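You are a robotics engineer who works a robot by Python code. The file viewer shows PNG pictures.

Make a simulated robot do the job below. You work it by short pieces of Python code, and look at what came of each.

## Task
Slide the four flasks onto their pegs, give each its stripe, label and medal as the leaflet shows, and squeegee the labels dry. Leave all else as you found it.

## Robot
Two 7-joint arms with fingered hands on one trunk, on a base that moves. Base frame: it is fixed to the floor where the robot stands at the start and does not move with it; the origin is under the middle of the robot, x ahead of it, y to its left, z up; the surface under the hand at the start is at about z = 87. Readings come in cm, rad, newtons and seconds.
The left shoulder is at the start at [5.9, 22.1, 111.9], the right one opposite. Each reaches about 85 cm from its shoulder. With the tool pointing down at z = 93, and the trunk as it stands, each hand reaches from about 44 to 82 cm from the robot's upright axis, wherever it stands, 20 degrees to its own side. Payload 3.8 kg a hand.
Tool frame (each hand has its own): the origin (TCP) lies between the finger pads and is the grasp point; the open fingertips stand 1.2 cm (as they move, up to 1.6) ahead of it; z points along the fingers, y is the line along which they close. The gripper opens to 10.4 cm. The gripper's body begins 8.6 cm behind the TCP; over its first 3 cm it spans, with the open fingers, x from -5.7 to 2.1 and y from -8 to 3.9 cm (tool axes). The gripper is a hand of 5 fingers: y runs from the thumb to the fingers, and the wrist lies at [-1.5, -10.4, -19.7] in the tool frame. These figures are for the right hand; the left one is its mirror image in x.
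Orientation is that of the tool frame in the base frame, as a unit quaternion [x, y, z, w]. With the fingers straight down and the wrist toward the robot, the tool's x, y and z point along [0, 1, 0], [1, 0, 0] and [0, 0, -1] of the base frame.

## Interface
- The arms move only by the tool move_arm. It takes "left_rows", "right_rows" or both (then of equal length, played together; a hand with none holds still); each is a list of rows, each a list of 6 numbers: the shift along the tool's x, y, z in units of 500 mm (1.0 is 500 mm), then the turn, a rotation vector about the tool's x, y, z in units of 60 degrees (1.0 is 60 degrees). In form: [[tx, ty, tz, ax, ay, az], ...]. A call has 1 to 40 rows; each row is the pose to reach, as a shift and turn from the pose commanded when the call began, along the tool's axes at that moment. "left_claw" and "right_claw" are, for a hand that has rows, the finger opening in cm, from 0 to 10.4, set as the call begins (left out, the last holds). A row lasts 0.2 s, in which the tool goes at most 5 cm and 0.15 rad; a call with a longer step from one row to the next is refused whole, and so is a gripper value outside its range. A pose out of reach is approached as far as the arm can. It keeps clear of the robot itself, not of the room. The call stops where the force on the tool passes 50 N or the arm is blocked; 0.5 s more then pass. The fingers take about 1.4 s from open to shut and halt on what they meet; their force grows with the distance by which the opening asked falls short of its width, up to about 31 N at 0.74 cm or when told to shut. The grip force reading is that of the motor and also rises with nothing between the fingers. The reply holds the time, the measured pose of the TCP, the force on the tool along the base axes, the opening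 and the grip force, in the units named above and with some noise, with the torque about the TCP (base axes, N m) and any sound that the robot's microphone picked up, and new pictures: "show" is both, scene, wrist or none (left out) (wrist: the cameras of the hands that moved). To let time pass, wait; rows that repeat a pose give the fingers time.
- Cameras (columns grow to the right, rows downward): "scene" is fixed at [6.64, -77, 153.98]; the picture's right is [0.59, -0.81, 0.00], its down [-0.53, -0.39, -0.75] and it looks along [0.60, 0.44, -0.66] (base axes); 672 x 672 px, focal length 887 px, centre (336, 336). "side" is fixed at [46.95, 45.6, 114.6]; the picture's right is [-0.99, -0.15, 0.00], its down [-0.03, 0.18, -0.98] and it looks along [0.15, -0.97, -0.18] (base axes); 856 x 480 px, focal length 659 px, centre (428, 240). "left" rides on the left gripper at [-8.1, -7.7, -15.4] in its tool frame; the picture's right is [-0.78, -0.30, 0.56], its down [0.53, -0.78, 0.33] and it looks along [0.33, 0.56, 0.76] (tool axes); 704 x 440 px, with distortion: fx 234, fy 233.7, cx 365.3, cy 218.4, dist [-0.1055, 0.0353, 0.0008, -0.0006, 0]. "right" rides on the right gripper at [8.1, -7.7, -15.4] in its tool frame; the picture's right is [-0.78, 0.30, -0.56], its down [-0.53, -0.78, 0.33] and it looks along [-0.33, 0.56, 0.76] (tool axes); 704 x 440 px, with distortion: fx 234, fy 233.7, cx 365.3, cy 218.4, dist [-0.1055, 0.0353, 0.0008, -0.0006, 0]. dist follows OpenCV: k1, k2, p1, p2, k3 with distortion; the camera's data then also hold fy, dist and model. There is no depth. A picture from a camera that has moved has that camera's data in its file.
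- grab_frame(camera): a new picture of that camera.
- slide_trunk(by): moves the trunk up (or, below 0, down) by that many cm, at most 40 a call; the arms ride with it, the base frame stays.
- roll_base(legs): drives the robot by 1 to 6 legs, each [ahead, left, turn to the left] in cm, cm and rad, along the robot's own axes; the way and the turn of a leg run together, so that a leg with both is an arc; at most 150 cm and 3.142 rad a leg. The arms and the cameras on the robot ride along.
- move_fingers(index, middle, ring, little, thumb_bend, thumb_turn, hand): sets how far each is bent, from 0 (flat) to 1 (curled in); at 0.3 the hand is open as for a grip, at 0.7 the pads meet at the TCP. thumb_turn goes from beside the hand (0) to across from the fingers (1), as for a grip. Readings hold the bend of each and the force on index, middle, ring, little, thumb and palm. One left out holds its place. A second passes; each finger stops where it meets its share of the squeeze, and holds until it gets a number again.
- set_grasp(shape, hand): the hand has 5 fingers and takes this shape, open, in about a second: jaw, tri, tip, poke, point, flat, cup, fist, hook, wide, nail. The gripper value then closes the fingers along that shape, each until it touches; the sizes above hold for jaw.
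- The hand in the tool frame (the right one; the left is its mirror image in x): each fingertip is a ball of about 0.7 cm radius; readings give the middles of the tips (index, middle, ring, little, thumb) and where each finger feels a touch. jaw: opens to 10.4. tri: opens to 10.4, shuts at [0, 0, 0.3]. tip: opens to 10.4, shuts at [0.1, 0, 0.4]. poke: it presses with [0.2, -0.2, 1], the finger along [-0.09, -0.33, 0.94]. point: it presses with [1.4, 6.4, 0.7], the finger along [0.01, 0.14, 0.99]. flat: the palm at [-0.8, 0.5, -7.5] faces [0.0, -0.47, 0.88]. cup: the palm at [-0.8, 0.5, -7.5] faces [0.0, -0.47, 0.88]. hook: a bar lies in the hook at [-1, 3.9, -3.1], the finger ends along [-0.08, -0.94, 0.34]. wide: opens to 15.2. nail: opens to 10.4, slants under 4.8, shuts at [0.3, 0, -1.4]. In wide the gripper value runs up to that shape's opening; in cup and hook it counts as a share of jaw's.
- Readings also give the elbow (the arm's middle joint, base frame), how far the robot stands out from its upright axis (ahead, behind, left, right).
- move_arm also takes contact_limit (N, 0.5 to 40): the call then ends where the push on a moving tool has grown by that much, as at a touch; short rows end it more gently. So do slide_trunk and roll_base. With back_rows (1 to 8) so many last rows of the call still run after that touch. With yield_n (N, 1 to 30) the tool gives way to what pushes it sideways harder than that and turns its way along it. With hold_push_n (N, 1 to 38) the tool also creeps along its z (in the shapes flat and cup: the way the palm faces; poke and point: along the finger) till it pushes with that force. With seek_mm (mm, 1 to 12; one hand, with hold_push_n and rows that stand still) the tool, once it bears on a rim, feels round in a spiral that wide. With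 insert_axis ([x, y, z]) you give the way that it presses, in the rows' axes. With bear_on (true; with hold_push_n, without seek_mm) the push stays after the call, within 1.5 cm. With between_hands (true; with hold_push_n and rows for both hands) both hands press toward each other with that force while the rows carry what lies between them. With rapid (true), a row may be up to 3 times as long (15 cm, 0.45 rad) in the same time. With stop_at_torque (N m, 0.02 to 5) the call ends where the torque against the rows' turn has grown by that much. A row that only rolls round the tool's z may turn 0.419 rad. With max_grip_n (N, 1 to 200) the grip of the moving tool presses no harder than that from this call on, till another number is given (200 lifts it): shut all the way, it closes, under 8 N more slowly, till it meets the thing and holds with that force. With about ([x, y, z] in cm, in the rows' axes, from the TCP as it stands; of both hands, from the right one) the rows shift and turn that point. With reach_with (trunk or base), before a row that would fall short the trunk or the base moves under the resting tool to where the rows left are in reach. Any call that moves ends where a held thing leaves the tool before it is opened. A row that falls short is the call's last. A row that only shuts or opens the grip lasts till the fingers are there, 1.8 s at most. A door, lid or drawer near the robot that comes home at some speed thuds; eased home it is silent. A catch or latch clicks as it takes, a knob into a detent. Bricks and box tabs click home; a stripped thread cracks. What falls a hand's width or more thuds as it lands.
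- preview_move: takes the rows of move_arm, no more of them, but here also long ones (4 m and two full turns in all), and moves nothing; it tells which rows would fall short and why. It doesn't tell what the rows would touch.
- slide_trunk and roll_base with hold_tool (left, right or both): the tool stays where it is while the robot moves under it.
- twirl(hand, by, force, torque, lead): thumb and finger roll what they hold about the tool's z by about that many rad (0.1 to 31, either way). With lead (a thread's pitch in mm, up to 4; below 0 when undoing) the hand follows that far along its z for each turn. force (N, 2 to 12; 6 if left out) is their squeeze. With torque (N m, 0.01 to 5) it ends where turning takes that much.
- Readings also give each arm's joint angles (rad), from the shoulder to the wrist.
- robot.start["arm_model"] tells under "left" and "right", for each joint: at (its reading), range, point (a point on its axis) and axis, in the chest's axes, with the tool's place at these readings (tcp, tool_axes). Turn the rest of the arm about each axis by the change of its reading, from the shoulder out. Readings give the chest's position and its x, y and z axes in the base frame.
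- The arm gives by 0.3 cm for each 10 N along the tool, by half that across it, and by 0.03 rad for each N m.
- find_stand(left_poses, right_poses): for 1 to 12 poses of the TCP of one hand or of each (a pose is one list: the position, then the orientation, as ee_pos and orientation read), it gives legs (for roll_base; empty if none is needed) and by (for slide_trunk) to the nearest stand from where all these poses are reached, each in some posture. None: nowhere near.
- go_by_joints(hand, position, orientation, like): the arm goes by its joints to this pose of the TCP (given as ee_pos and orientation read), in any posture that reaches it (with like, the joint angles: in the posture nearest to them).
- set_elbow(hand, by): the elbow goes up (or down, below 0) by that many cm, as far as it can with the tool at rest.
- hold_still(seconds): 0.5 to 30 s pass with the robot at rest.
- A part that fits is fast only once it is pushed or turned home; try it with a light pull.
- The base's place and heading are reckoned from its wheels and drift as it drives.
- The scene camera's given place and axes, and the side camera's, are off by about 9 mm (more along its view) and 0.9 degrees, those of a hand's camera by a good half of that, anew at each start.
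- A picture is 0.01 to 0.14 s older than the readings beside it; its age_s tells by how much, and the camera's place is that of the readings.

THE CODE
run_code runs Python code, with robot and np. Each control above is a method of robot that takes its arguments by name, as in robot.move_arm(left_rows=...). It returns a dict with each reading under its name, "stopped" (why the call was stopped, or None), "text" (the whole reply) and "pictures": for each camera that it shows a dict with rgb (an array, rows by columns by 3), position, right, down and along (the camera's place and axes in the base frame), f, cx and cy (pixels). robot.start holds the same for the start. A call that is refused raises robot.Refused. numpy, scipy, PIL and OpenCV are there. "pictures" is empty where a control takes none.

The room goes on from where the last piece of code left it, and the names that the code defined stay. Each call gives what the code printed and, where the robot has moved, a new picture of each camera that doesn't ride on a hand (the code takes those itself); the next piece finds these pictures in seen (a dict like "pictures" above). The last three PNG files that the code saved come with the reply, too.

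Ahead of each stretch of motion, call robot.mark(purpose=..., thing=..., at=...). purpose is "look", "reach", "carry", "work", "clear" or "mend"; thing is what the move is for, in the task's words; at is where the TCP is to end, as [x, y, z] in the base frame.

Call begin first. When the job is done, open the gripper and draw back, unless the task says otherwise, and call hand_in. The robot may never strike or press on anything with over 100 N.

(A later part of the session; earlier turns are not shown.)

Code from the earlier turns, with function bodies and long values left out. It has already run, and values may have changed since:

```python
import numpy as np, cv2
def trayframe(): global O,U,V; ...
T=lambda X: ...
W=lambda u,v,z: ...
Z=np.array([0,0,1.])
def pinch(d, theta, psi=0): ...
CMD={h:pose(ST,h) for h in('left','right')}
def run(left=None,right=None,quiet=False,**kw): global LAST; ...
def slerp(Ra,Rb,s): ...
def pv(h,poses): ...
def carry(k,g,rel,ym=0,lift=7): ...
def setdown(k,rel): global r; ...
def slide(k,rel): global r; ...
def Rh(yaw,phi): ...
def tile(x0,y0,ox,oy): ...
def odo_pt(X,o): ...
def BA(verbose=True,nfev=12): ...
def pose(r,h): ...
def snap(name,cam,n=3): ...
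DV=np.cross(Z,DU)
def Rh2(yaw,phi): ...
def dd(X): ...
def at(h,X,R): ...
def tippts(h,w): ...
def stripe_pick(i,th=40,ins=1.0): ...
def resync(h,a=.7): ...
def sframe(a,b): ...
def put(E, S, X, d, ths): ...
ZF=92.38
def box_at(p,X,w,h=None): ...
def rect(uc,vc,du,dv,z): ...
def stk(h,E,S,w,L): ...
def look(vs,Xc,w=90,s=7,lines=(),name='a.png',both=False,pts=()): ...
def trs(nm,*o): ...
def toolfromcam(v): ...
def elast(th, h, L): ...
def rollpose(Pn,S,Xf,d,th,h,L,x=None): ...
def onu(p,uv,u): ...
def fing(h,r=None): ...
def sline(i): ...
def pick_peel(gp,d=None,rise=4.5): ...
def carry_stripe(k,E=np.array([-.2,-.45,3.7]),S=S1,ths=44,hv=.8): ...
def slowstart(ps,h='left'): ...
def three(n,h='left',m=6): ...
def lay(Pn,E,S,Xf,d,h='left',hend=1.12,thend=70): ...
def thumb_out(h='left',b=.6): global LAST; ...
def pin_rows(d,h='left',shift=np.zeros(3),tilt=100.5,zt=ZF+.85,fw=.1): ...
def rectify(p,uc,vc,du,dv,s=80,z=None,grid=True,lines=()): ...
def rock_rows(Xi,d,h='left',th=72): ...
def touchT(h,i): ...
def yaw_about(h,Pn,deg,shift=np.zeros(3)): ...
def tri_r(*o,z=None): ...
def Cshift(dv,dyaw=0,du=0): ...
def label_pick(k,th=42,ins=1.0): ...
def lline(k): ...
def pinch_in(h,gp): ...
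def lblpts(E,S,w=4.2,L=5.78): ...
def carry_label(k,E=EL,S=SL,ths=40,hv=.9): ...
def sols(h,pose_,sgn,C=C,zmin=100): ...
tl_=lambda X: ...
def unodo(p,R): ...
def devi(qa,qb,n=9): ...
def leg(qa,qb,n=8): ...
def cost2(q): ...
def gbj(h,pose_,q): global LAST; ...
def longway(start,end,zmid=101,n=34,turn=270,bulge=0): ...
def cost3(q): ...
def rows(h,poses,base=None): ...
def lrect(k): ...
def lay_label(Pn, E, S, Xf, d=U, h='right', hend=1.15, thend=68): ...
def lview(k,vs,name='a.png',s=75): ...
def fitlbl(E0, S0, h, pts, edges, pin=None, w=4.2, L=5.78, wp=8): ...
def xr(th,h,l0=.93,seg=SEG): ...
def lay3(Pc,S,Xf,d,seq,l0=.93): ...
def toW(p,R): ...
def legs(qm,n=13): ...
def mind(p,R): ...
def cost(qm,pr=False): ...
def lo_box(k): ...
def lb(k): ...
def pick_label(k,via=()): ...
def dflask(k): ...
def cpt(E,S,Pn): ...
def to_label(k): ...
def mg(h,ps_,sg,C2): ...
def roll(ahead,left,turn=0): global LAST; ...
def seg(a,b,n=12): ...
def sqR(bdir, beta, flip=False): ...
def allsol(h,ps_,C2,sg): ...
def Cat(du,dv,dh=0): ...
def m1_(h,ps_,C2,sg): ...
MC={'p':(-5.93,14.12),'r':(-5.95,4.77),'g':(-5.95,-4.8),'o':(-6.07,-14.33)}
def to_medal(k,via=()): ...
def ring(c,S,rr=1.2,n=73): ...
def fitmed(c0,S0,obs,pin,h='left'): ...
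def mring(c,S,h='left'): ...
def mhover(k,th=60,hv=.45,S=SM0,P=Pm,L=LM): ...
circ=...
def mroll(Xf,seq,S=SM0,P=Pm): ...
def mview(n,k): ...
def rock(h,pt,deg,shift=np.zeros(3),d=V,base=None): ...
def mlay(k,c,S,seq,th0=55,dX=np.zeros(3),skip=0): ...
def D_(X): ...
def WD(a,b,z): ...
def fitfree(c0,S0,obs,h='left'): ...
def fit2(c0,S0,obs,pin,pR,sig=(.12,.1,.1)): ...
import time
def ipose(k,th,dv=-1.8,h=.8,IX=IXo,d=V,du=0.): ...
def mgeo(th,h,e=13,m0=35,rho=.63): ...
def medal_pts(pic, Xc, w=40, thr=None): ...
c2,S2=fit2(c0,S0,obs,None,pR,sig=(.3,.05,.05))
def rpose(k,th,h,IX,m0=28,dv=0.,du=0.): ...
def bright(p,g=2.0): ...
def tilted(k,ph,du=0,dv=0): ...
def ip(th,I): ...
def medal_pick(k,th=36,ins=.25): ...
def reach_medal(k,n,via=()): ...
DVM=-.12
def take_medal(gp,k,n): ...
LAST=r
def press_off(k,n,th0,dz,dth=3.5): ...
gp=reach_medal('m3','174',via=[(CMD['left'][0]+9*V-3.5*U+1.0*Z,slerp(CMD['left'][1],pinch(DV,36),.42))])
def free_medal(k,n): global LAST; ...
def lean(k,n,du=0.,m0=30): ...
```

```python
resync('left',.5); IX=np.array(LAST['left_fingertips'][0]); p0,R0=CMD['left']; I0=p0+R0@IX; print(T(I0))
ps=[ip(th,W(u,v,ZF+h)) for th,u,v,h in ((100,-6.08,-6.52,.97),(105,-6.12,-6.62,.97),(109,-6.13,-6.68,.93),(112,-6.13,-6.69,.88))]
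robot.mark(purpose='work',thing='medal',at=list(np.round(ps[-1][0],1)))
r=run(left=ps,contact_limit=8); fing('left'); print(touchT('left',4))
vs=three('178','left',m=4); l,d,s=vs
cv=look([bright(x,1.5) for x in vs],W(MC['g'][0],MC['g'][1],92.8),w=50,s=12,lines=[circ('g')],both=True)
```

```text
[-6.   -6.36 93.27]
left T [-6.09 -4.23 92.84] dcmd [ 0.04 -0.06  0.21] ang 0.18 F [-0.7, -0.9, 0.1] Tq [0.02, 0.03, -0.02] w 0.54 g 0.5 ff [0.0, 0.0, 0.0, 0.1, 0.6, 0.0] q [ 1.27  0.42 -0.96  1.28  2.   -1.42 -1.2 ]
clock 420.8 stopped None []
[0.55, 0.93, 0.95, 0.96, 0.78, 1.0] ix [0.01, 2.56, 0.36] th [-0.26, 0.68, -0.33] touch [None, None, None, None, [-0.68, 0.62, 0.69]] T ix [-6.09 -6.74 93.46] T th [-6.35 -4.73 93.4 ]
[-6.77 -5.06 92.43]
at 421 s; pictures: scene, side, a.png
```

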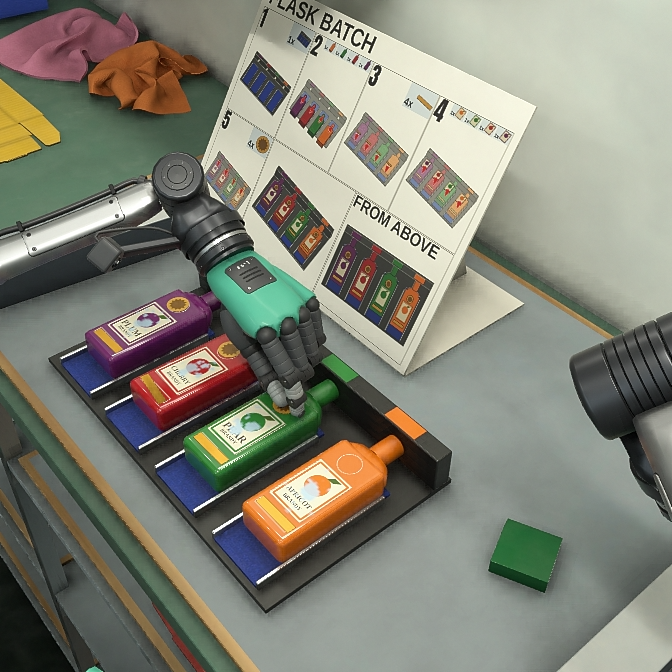

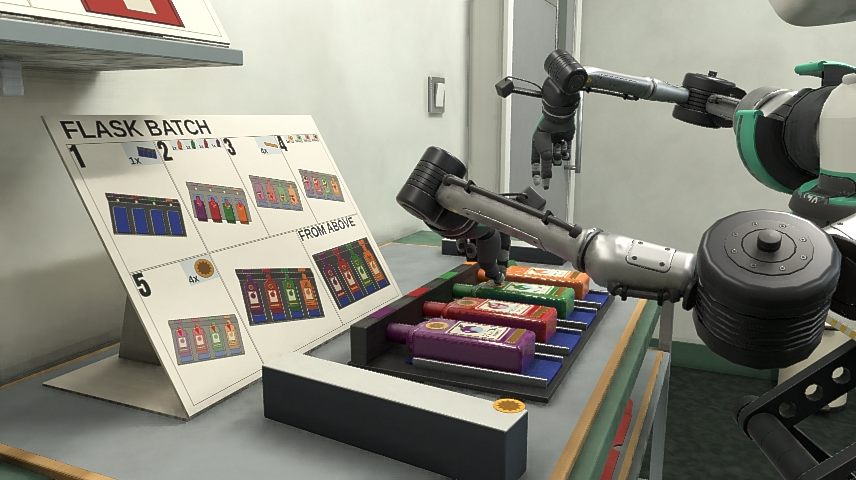

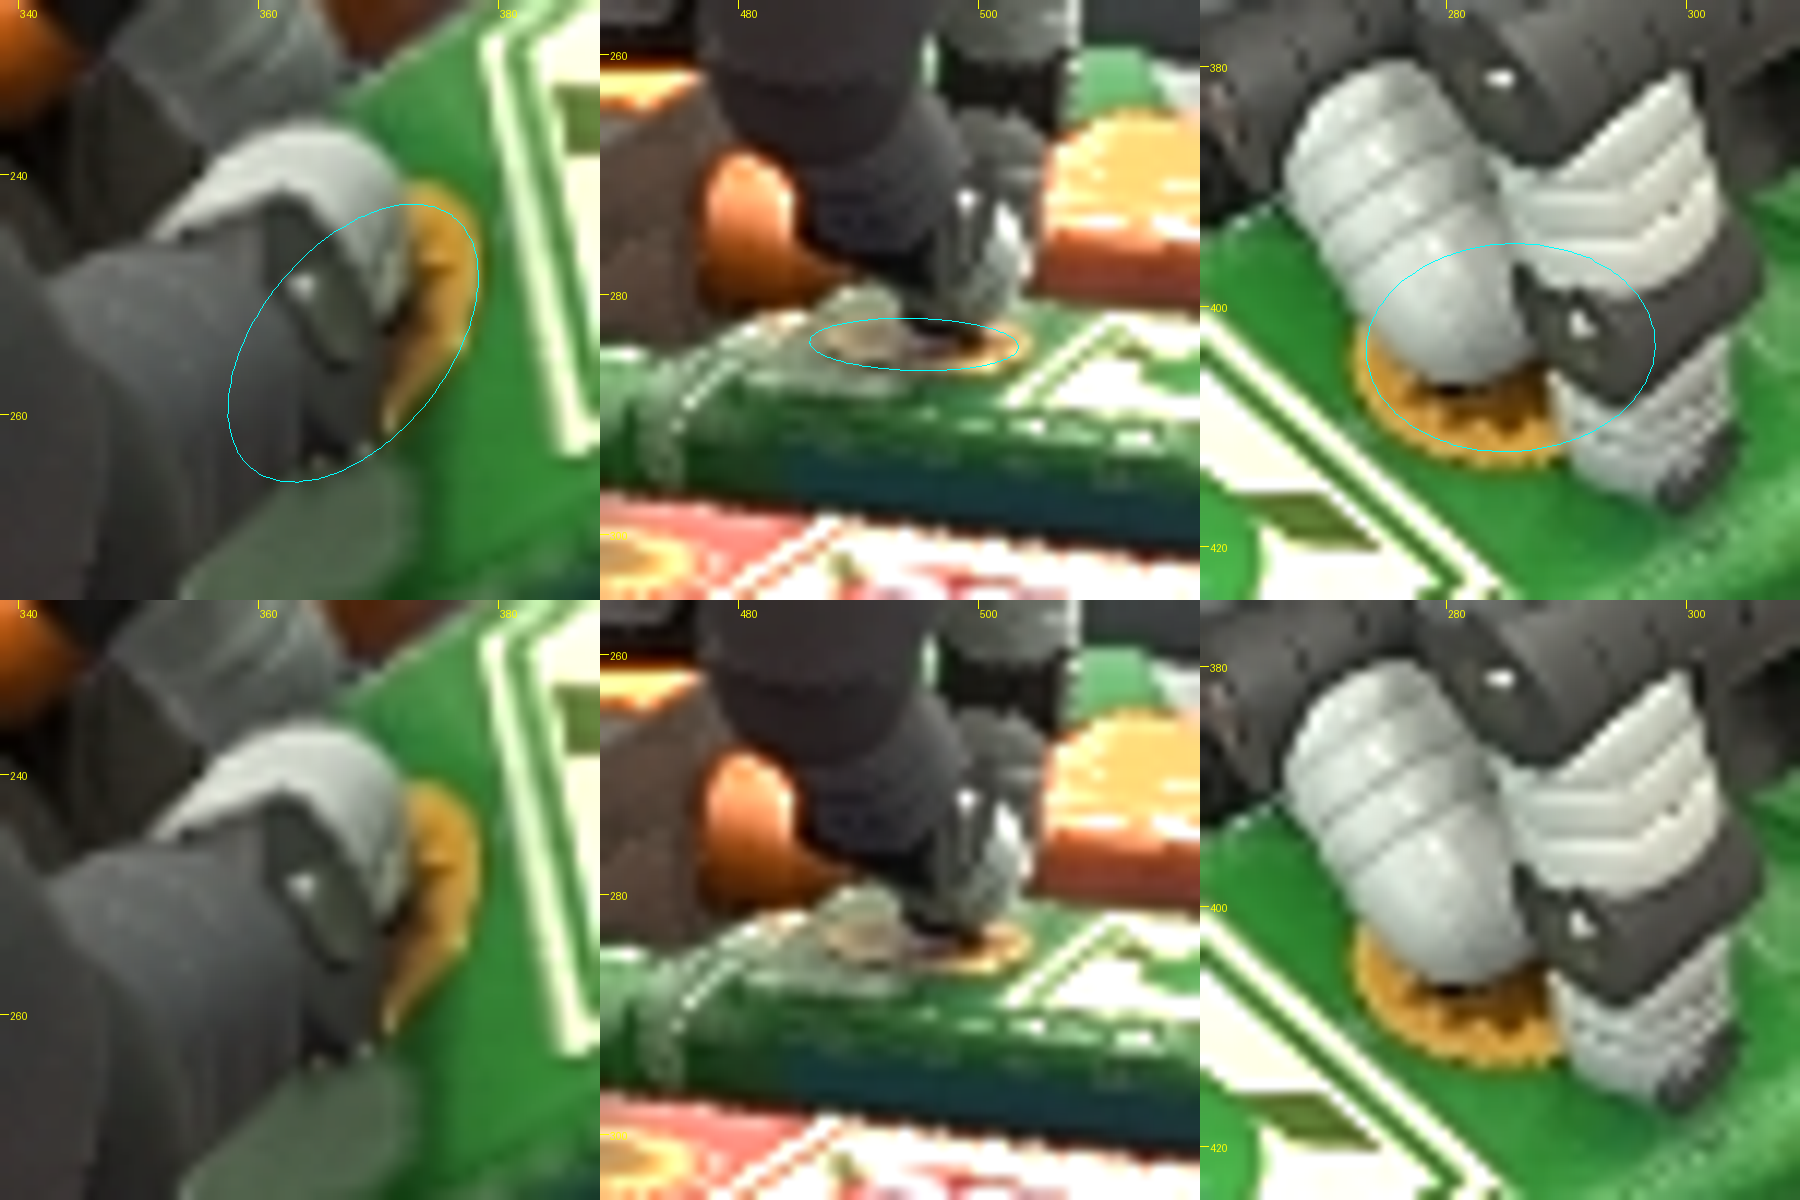

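```python
press_off('g','179',112,-.15,dth=5)
gp=reach_medal('m4','180',via=[(CMD['left'][0]+14*V-5*U+1.0*Z,slerp(CMD['left'][1],pinch(DV,36),.45))])
```

```text
left T [-5.58 -4.28 92.53] dcmd [-0.14 -0.    0.26] ang 0.3 F [-2.2, 0.2, 4.0] Tq [-0.03, 0.05, -0.02] w 0.47 g 2.0 ff [0.1, 0.1, 0.1, 0.1, 4.3, 0.1] q [ 1.26  0.41 -0.96  1.21  2.07 -1.41 -1.27]
clock 422.0 stopped None []
[0.55, 0.93, 0.95, 0.96, 0.78, 1.0] ix [0.01, 2.56, 0.36] th [-0.55, 0.81, -0.36] touch [None, None, None, None, [-0.89, 0.84, 0.61]] T ix [-5.56 -6.73 93.37] T th [-6.12 -4.84 93.22]
[-6.47 -5.31 92.37]
left T [-6.19 -1.63 96.99] dcmd [-0.09 -0.11  0.13] ang 0.29 F [-0.4, 0.2, 0.2] Tq [0.01, -0.02, -0.02] w 0.58 g 0.0 ff [0.0, 0.0, 0.0, 0.0, 0.1, 0.2] q [ 1.46  0.44 -1.04  1.3   1.91 -1.52 -1.06]
clock 423.1 stopped None []
clear left 13 rows [(0.79, 'disp', 12, (-0.0, -1.7, 0.2)), (2.89, 'table', 12, (1.1, 1.7, 0.4)), (3.33, 'fp', 6, (1.1, 1.7, 0.4)), (3.71, 'fr', 0, (-0.0, -1.7, 0.2))]
every row is in reach
left T [-19.35  30.29  93.14] dcmd [ 0.03  0.13 -0.07] ang 0.21 F [0.1, -0.4, 0.7] Tq [-0.01, 0.0, 0.0] w 1.75 g 0.2 ff [0.1, 0.1, 0.0, 0.0, 0.1, 0.0] q [ 1.53  1.09 -1.29  1.88  1.22 -1.78 -1.29]
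clock 426.2 stopped None []
[0.64, 0.93, 0.95, 0.96, 0.64, 1.0] ix [-0.18, 1.53, 0.37] th [-0.03, -1.61, 0.24] touch None T ix [-19.61  29.72  91.69] T th [-19.24  31.43  94.3 ]
index rel rim -0.54 side -0.11
at 426 s; pictures: scene, side, b.png, c.png
```

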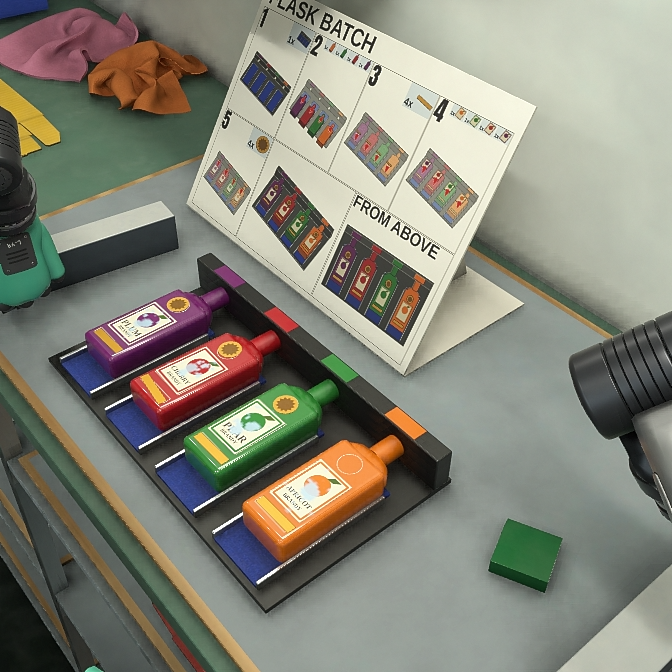

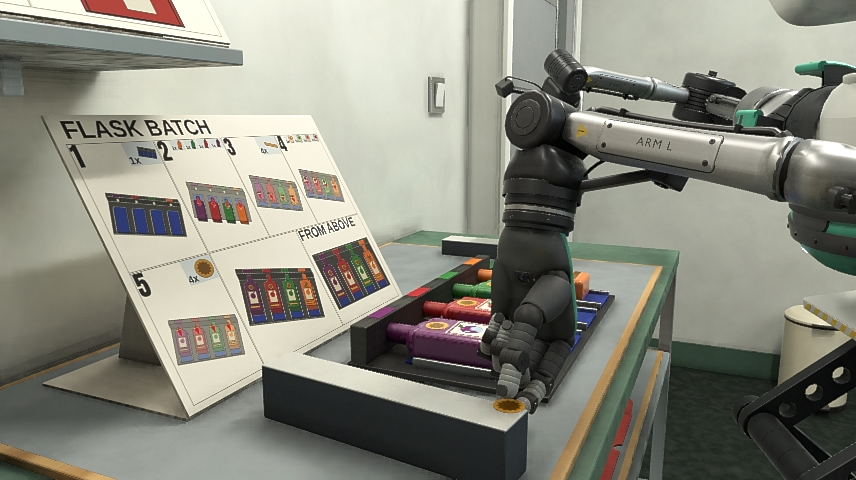

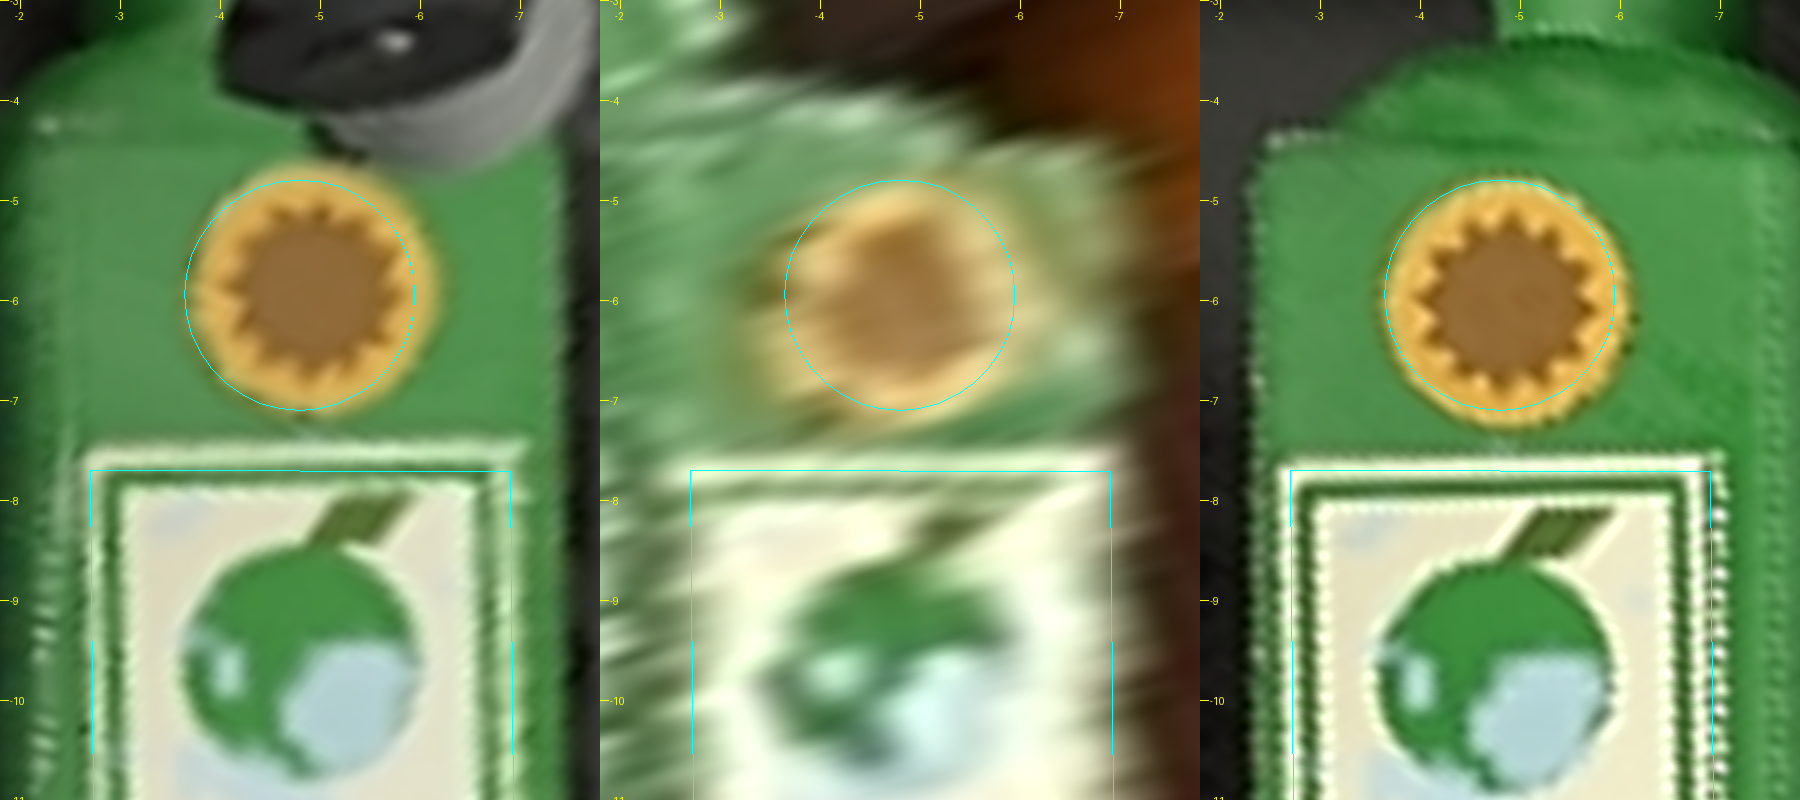

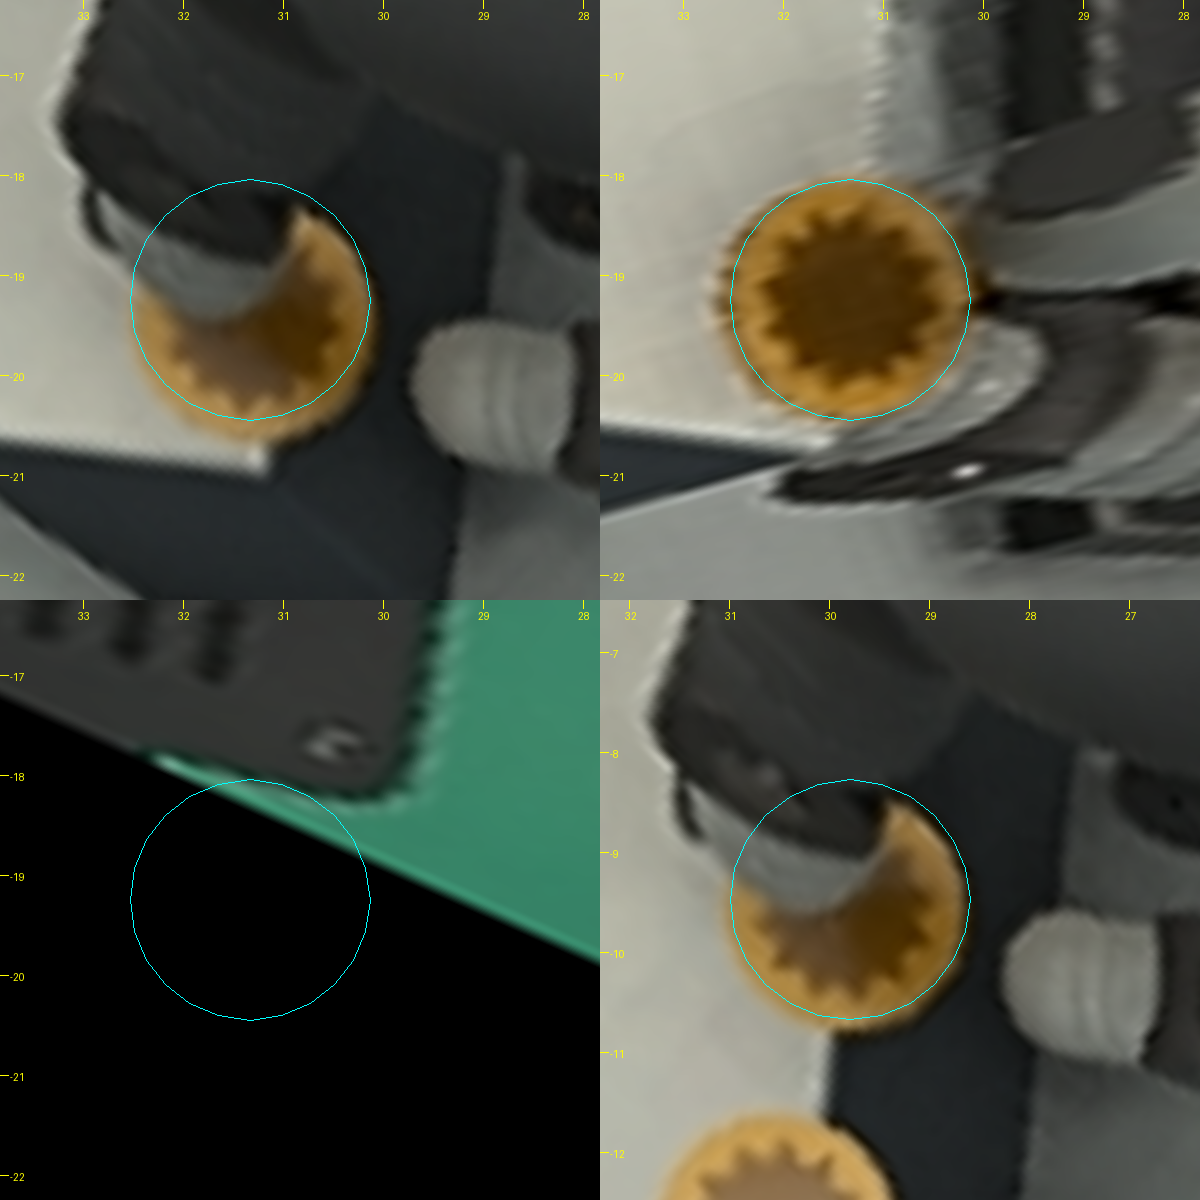

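```python
vs,cv=take_medal(gp,'o','181')
```

```text
left T [-19.25  30.2   93.27] dcmd [0.1  0.01 0.06] ang 0.19 F [0.9, -0.3, 1.1] Tq [0.04, 0.02, -0.02] w 0.0 g 6.4 ff [4.2, 0.0, 0.1, 0.0, 6.0, 0.0] q [ 1.53  1.09 -1.29  1.88  1.22 -1.78 -1.29]
clock 427.4 stopped None []
[0.7, 0.94, 0.96, 0.97, 0.7, 1.0] ix [-0.22, 0.5, 0.41] th [-0.04, -0.73, 0.25] touch [[-0.25, -0.01, 0.03], None, None, None, [-0.05, -0.22, 0.63]] T ix [-19.47  30.26  92.62] T th [-19.21  30.83  93.71]
clear left 17 rows [(0.32, 'fo', 16, (1.1, 0.7, 0.4)), (1.16, 'no', 16, (2.8, 0.7, 0.0)), (1.97, 'wall', 16, (4.3, 0.7, -1.9)), (2.4, 'disp', 0, (1.1, 0.7, 0.4))]
every row is in reach
left T [ -5.86 -14.98  94.15] dcmd [ 0.13  0.13 -0.  ] ang 0.2 F [-0.2, 0.3, 0.0] Tq [0.0, 0.0, 0.0] w 0.0 g 5.9 ff [4.7, 0.0, 0.1, 0.1, 5.1, 0.0] q [ 1.84 -0.29 -1.59  0.92  1.59 -1.69 -0.7 ]
clock 431.9 stopped None []
[0.7, 1.0, 1.0, 1.0, 0.71, 1.0] ix [-0.22, 0.5, 0.41] th [0.08, -0.62, 0.26] touch [[-0.12, -0.05, 0.24], None, None, None, [-0.14, -0.1, 0.34]] T ix [ -6.08 -15.05  93.51] T th [ -5.78 -14.36  94.4 ]
at 432 s; pictures: scene, side, a.png
```

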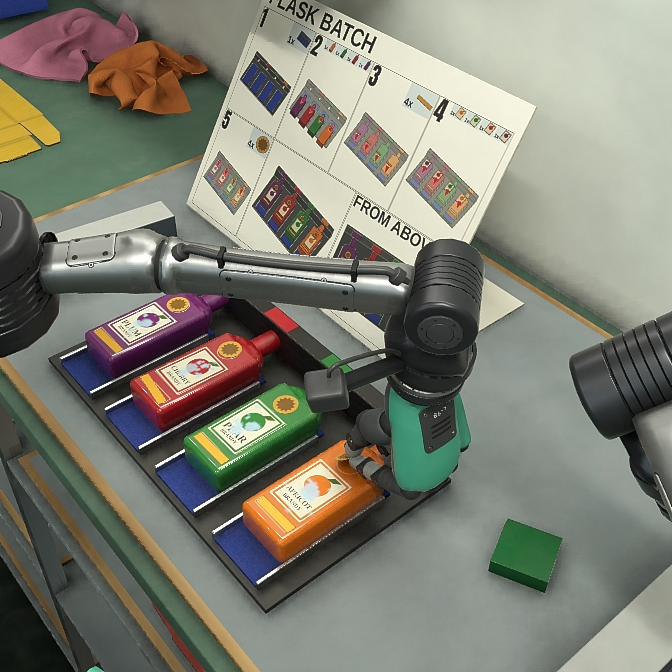

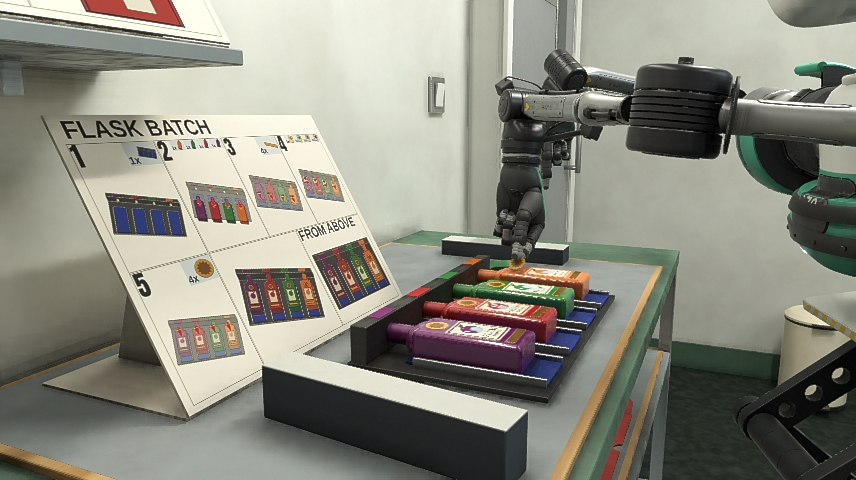

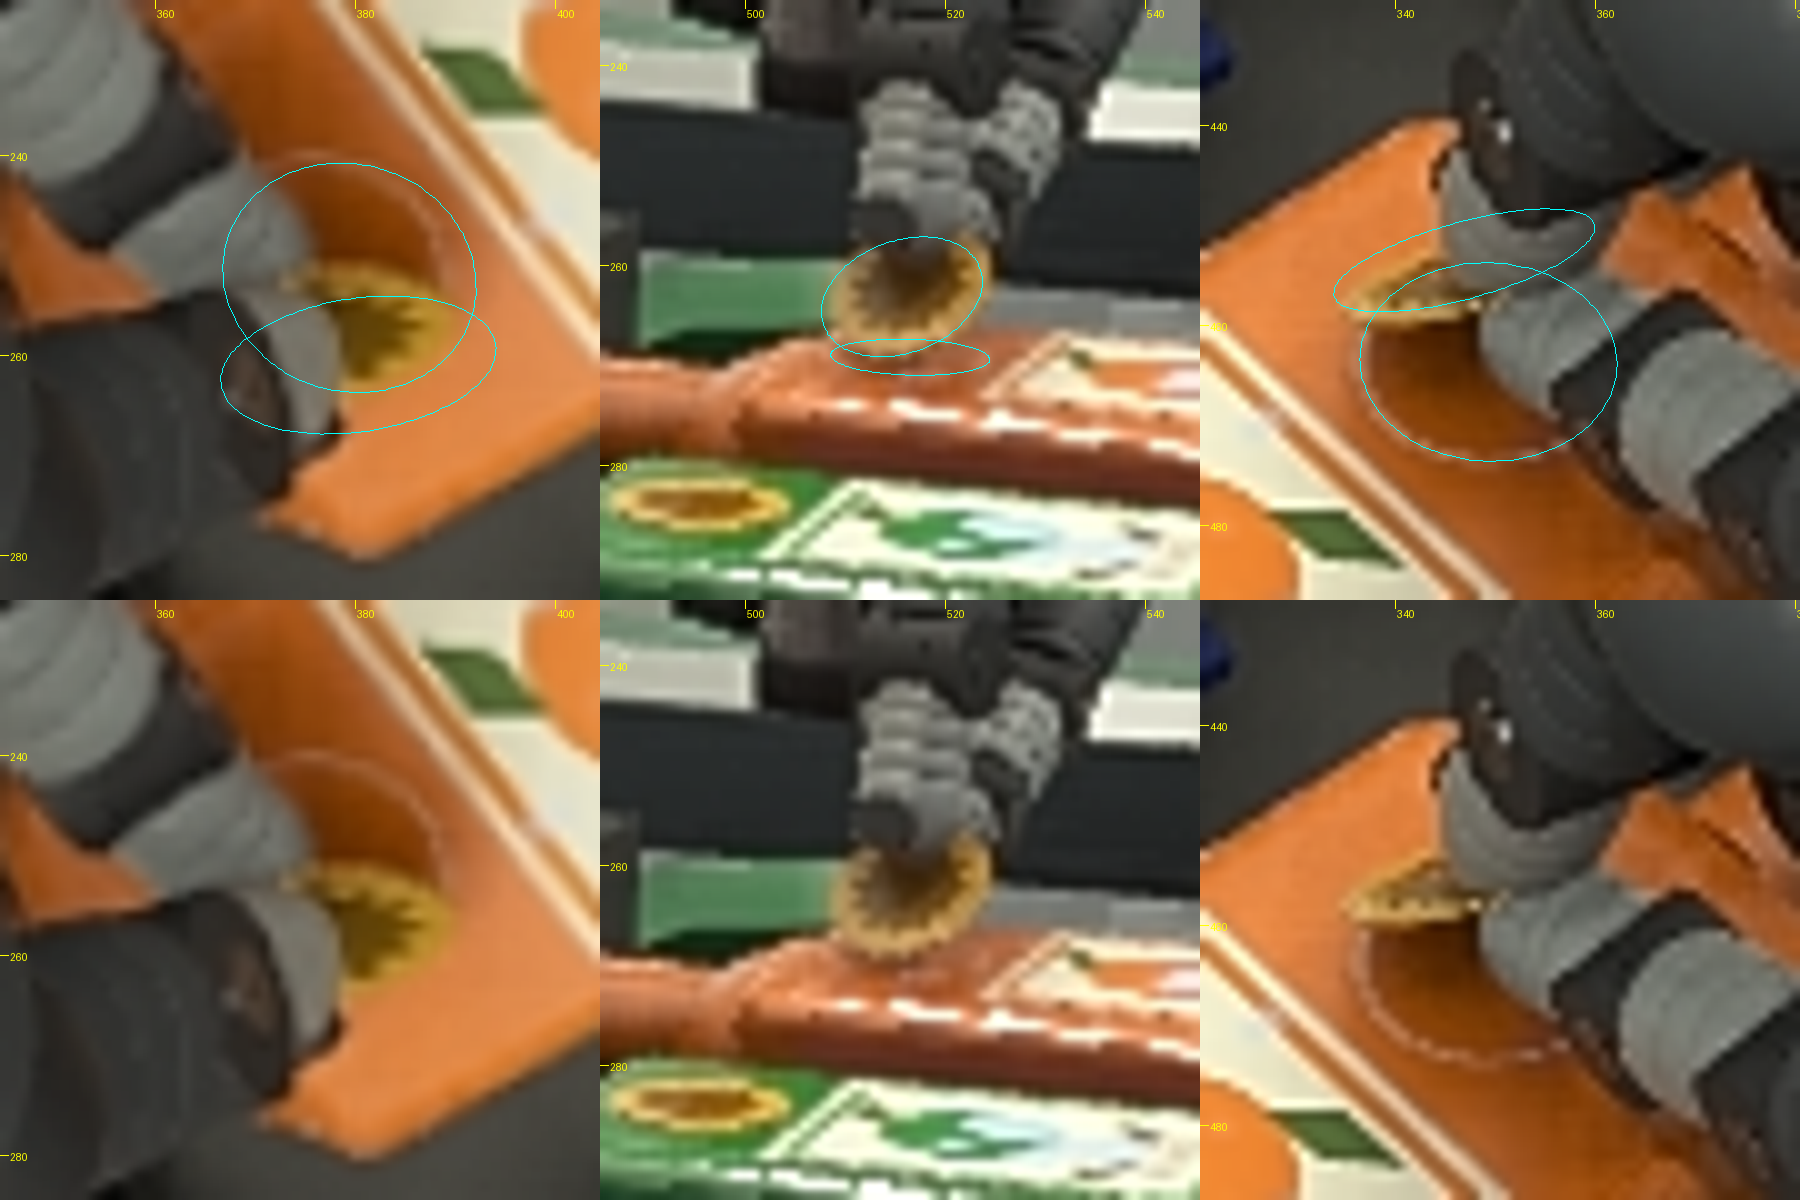

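```python
vs,cv=free_medal('o','182')
```

```text
left T [ -6.13 -13.57  95.89] dcmd [0.07 0.11 0.07] ang 0.3 F [0.3, 0.8, 0.6] Tq [0.02, -0.01, 0.02] w 3.28 g 0.0 ff [0.4, 0.0, 0.0, 0.0, 0.0, 0.1] q [ 1.85 -0.2  -1.55  1.01  1.61 -1.7  -0.7 ]
clock 433.0 stopped None []
[0.57, 0.98, 0.99, 1.0, 0.59, 1.0] ix [-0.07, 2.54, 0.2] th [-0.11, -2.28, 0.32] touch [[0.11, 2.02, -0.12], None, None, None, None] T ix [ -6.21 -15.32  94.04] T th [ -6.23 -11.67  97.18]
[0.55, 0.93, 0.95, 0.97, 0.62, 1.0] ix [-0.02, 2.59, 0.38] th [-0.21, -0.65, 0.14] touch None T ix [ -6.16 -15.24  93.86] T th [ -6.33 -13.    96.21]
[0.1, 0.0, 0.0, 0.0, 0.1, 0.0]
at 438 s; pictures: scene, side, a.png
```

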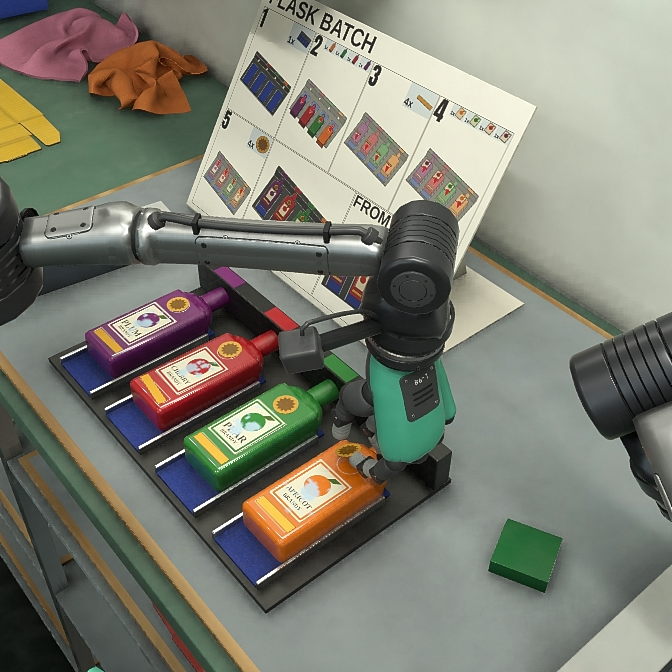

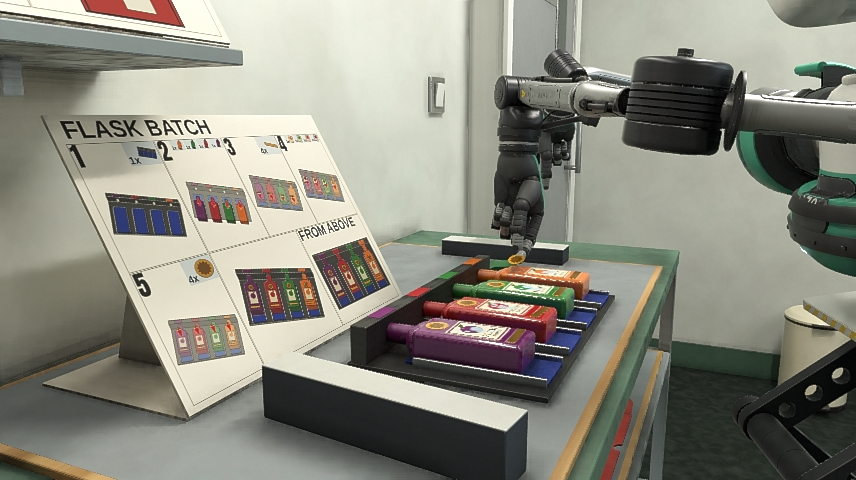

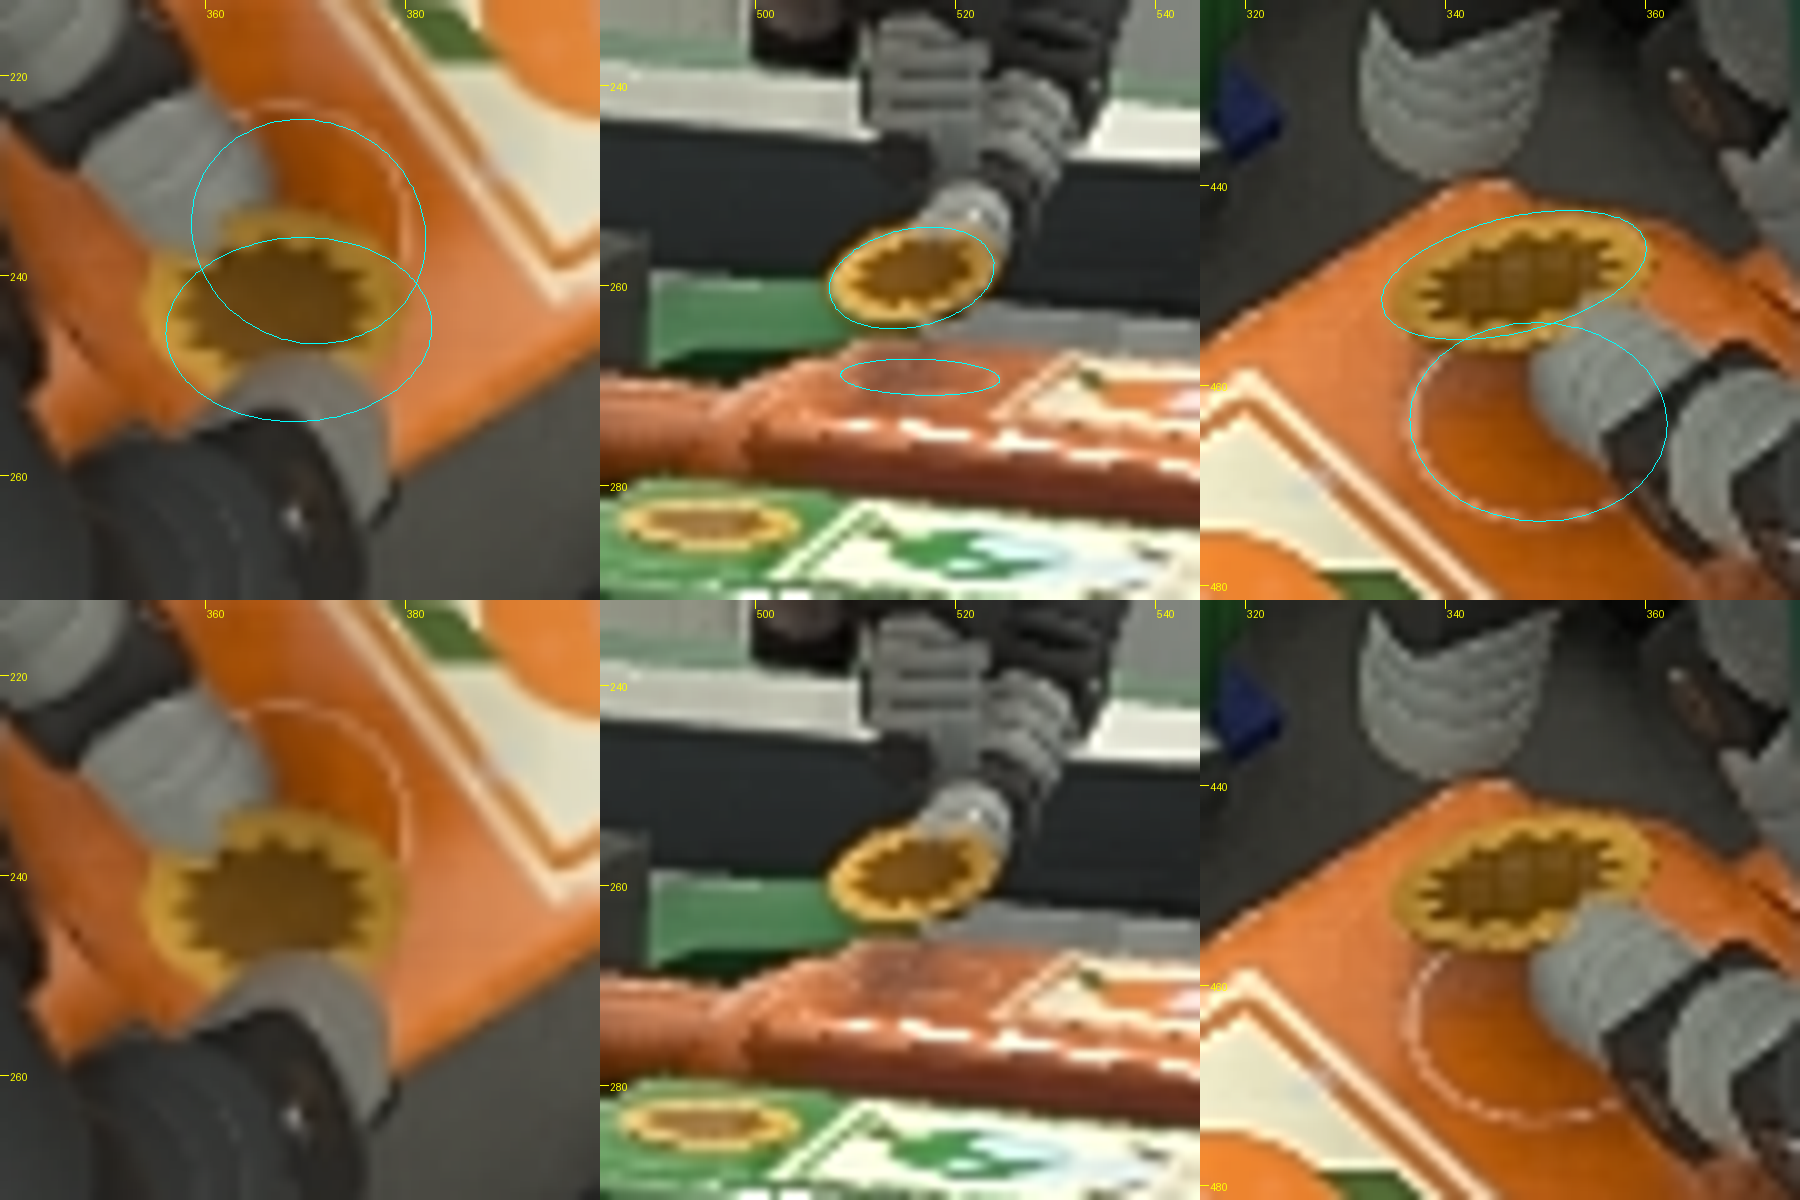

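```python
lean('o','183',du=-.05)
```

```text
[array([ -6.17, -15.35,  93.66]), array([ -6.17, -15.3 ,  93.46]), array([ -6.17, -15.51,  93.36]), array([ -6.17, -15.66,  93.33]), array([ -6.17, -15.78,  93.33]), array([ -6.17, -15.89,  93.33]), array([ -6.17, -15.97,  93.33])]
left T [ -5.97 -13.4   93.4 ] dcmd [ 0.16 -0.09 -0.08] ang 0.24 F [-0.1, -0.2, 0.3] Tq [0.02, 0.0, -0.05] w 0.55 g 0.0 ff [0.0, 0.0, 0.1, 0.0, 0.0, 0.0] q [ 1.5   0.25 -1.23  1.33  1.84 -1.31 -0.9 ]
clock 439.5 stopped None []
[0.55, 0.93, 0.95, 0.97, 0.76, 1.0] ix [-0.02, 2.59, 0.38] th [-0.46, 0.67, -0.34] touch None T ix [ -5.99 -16.02  93.25] T th [ -6.43 -14.04  93.8 ]
at 440 s; pictures: scene, side, a.png
```

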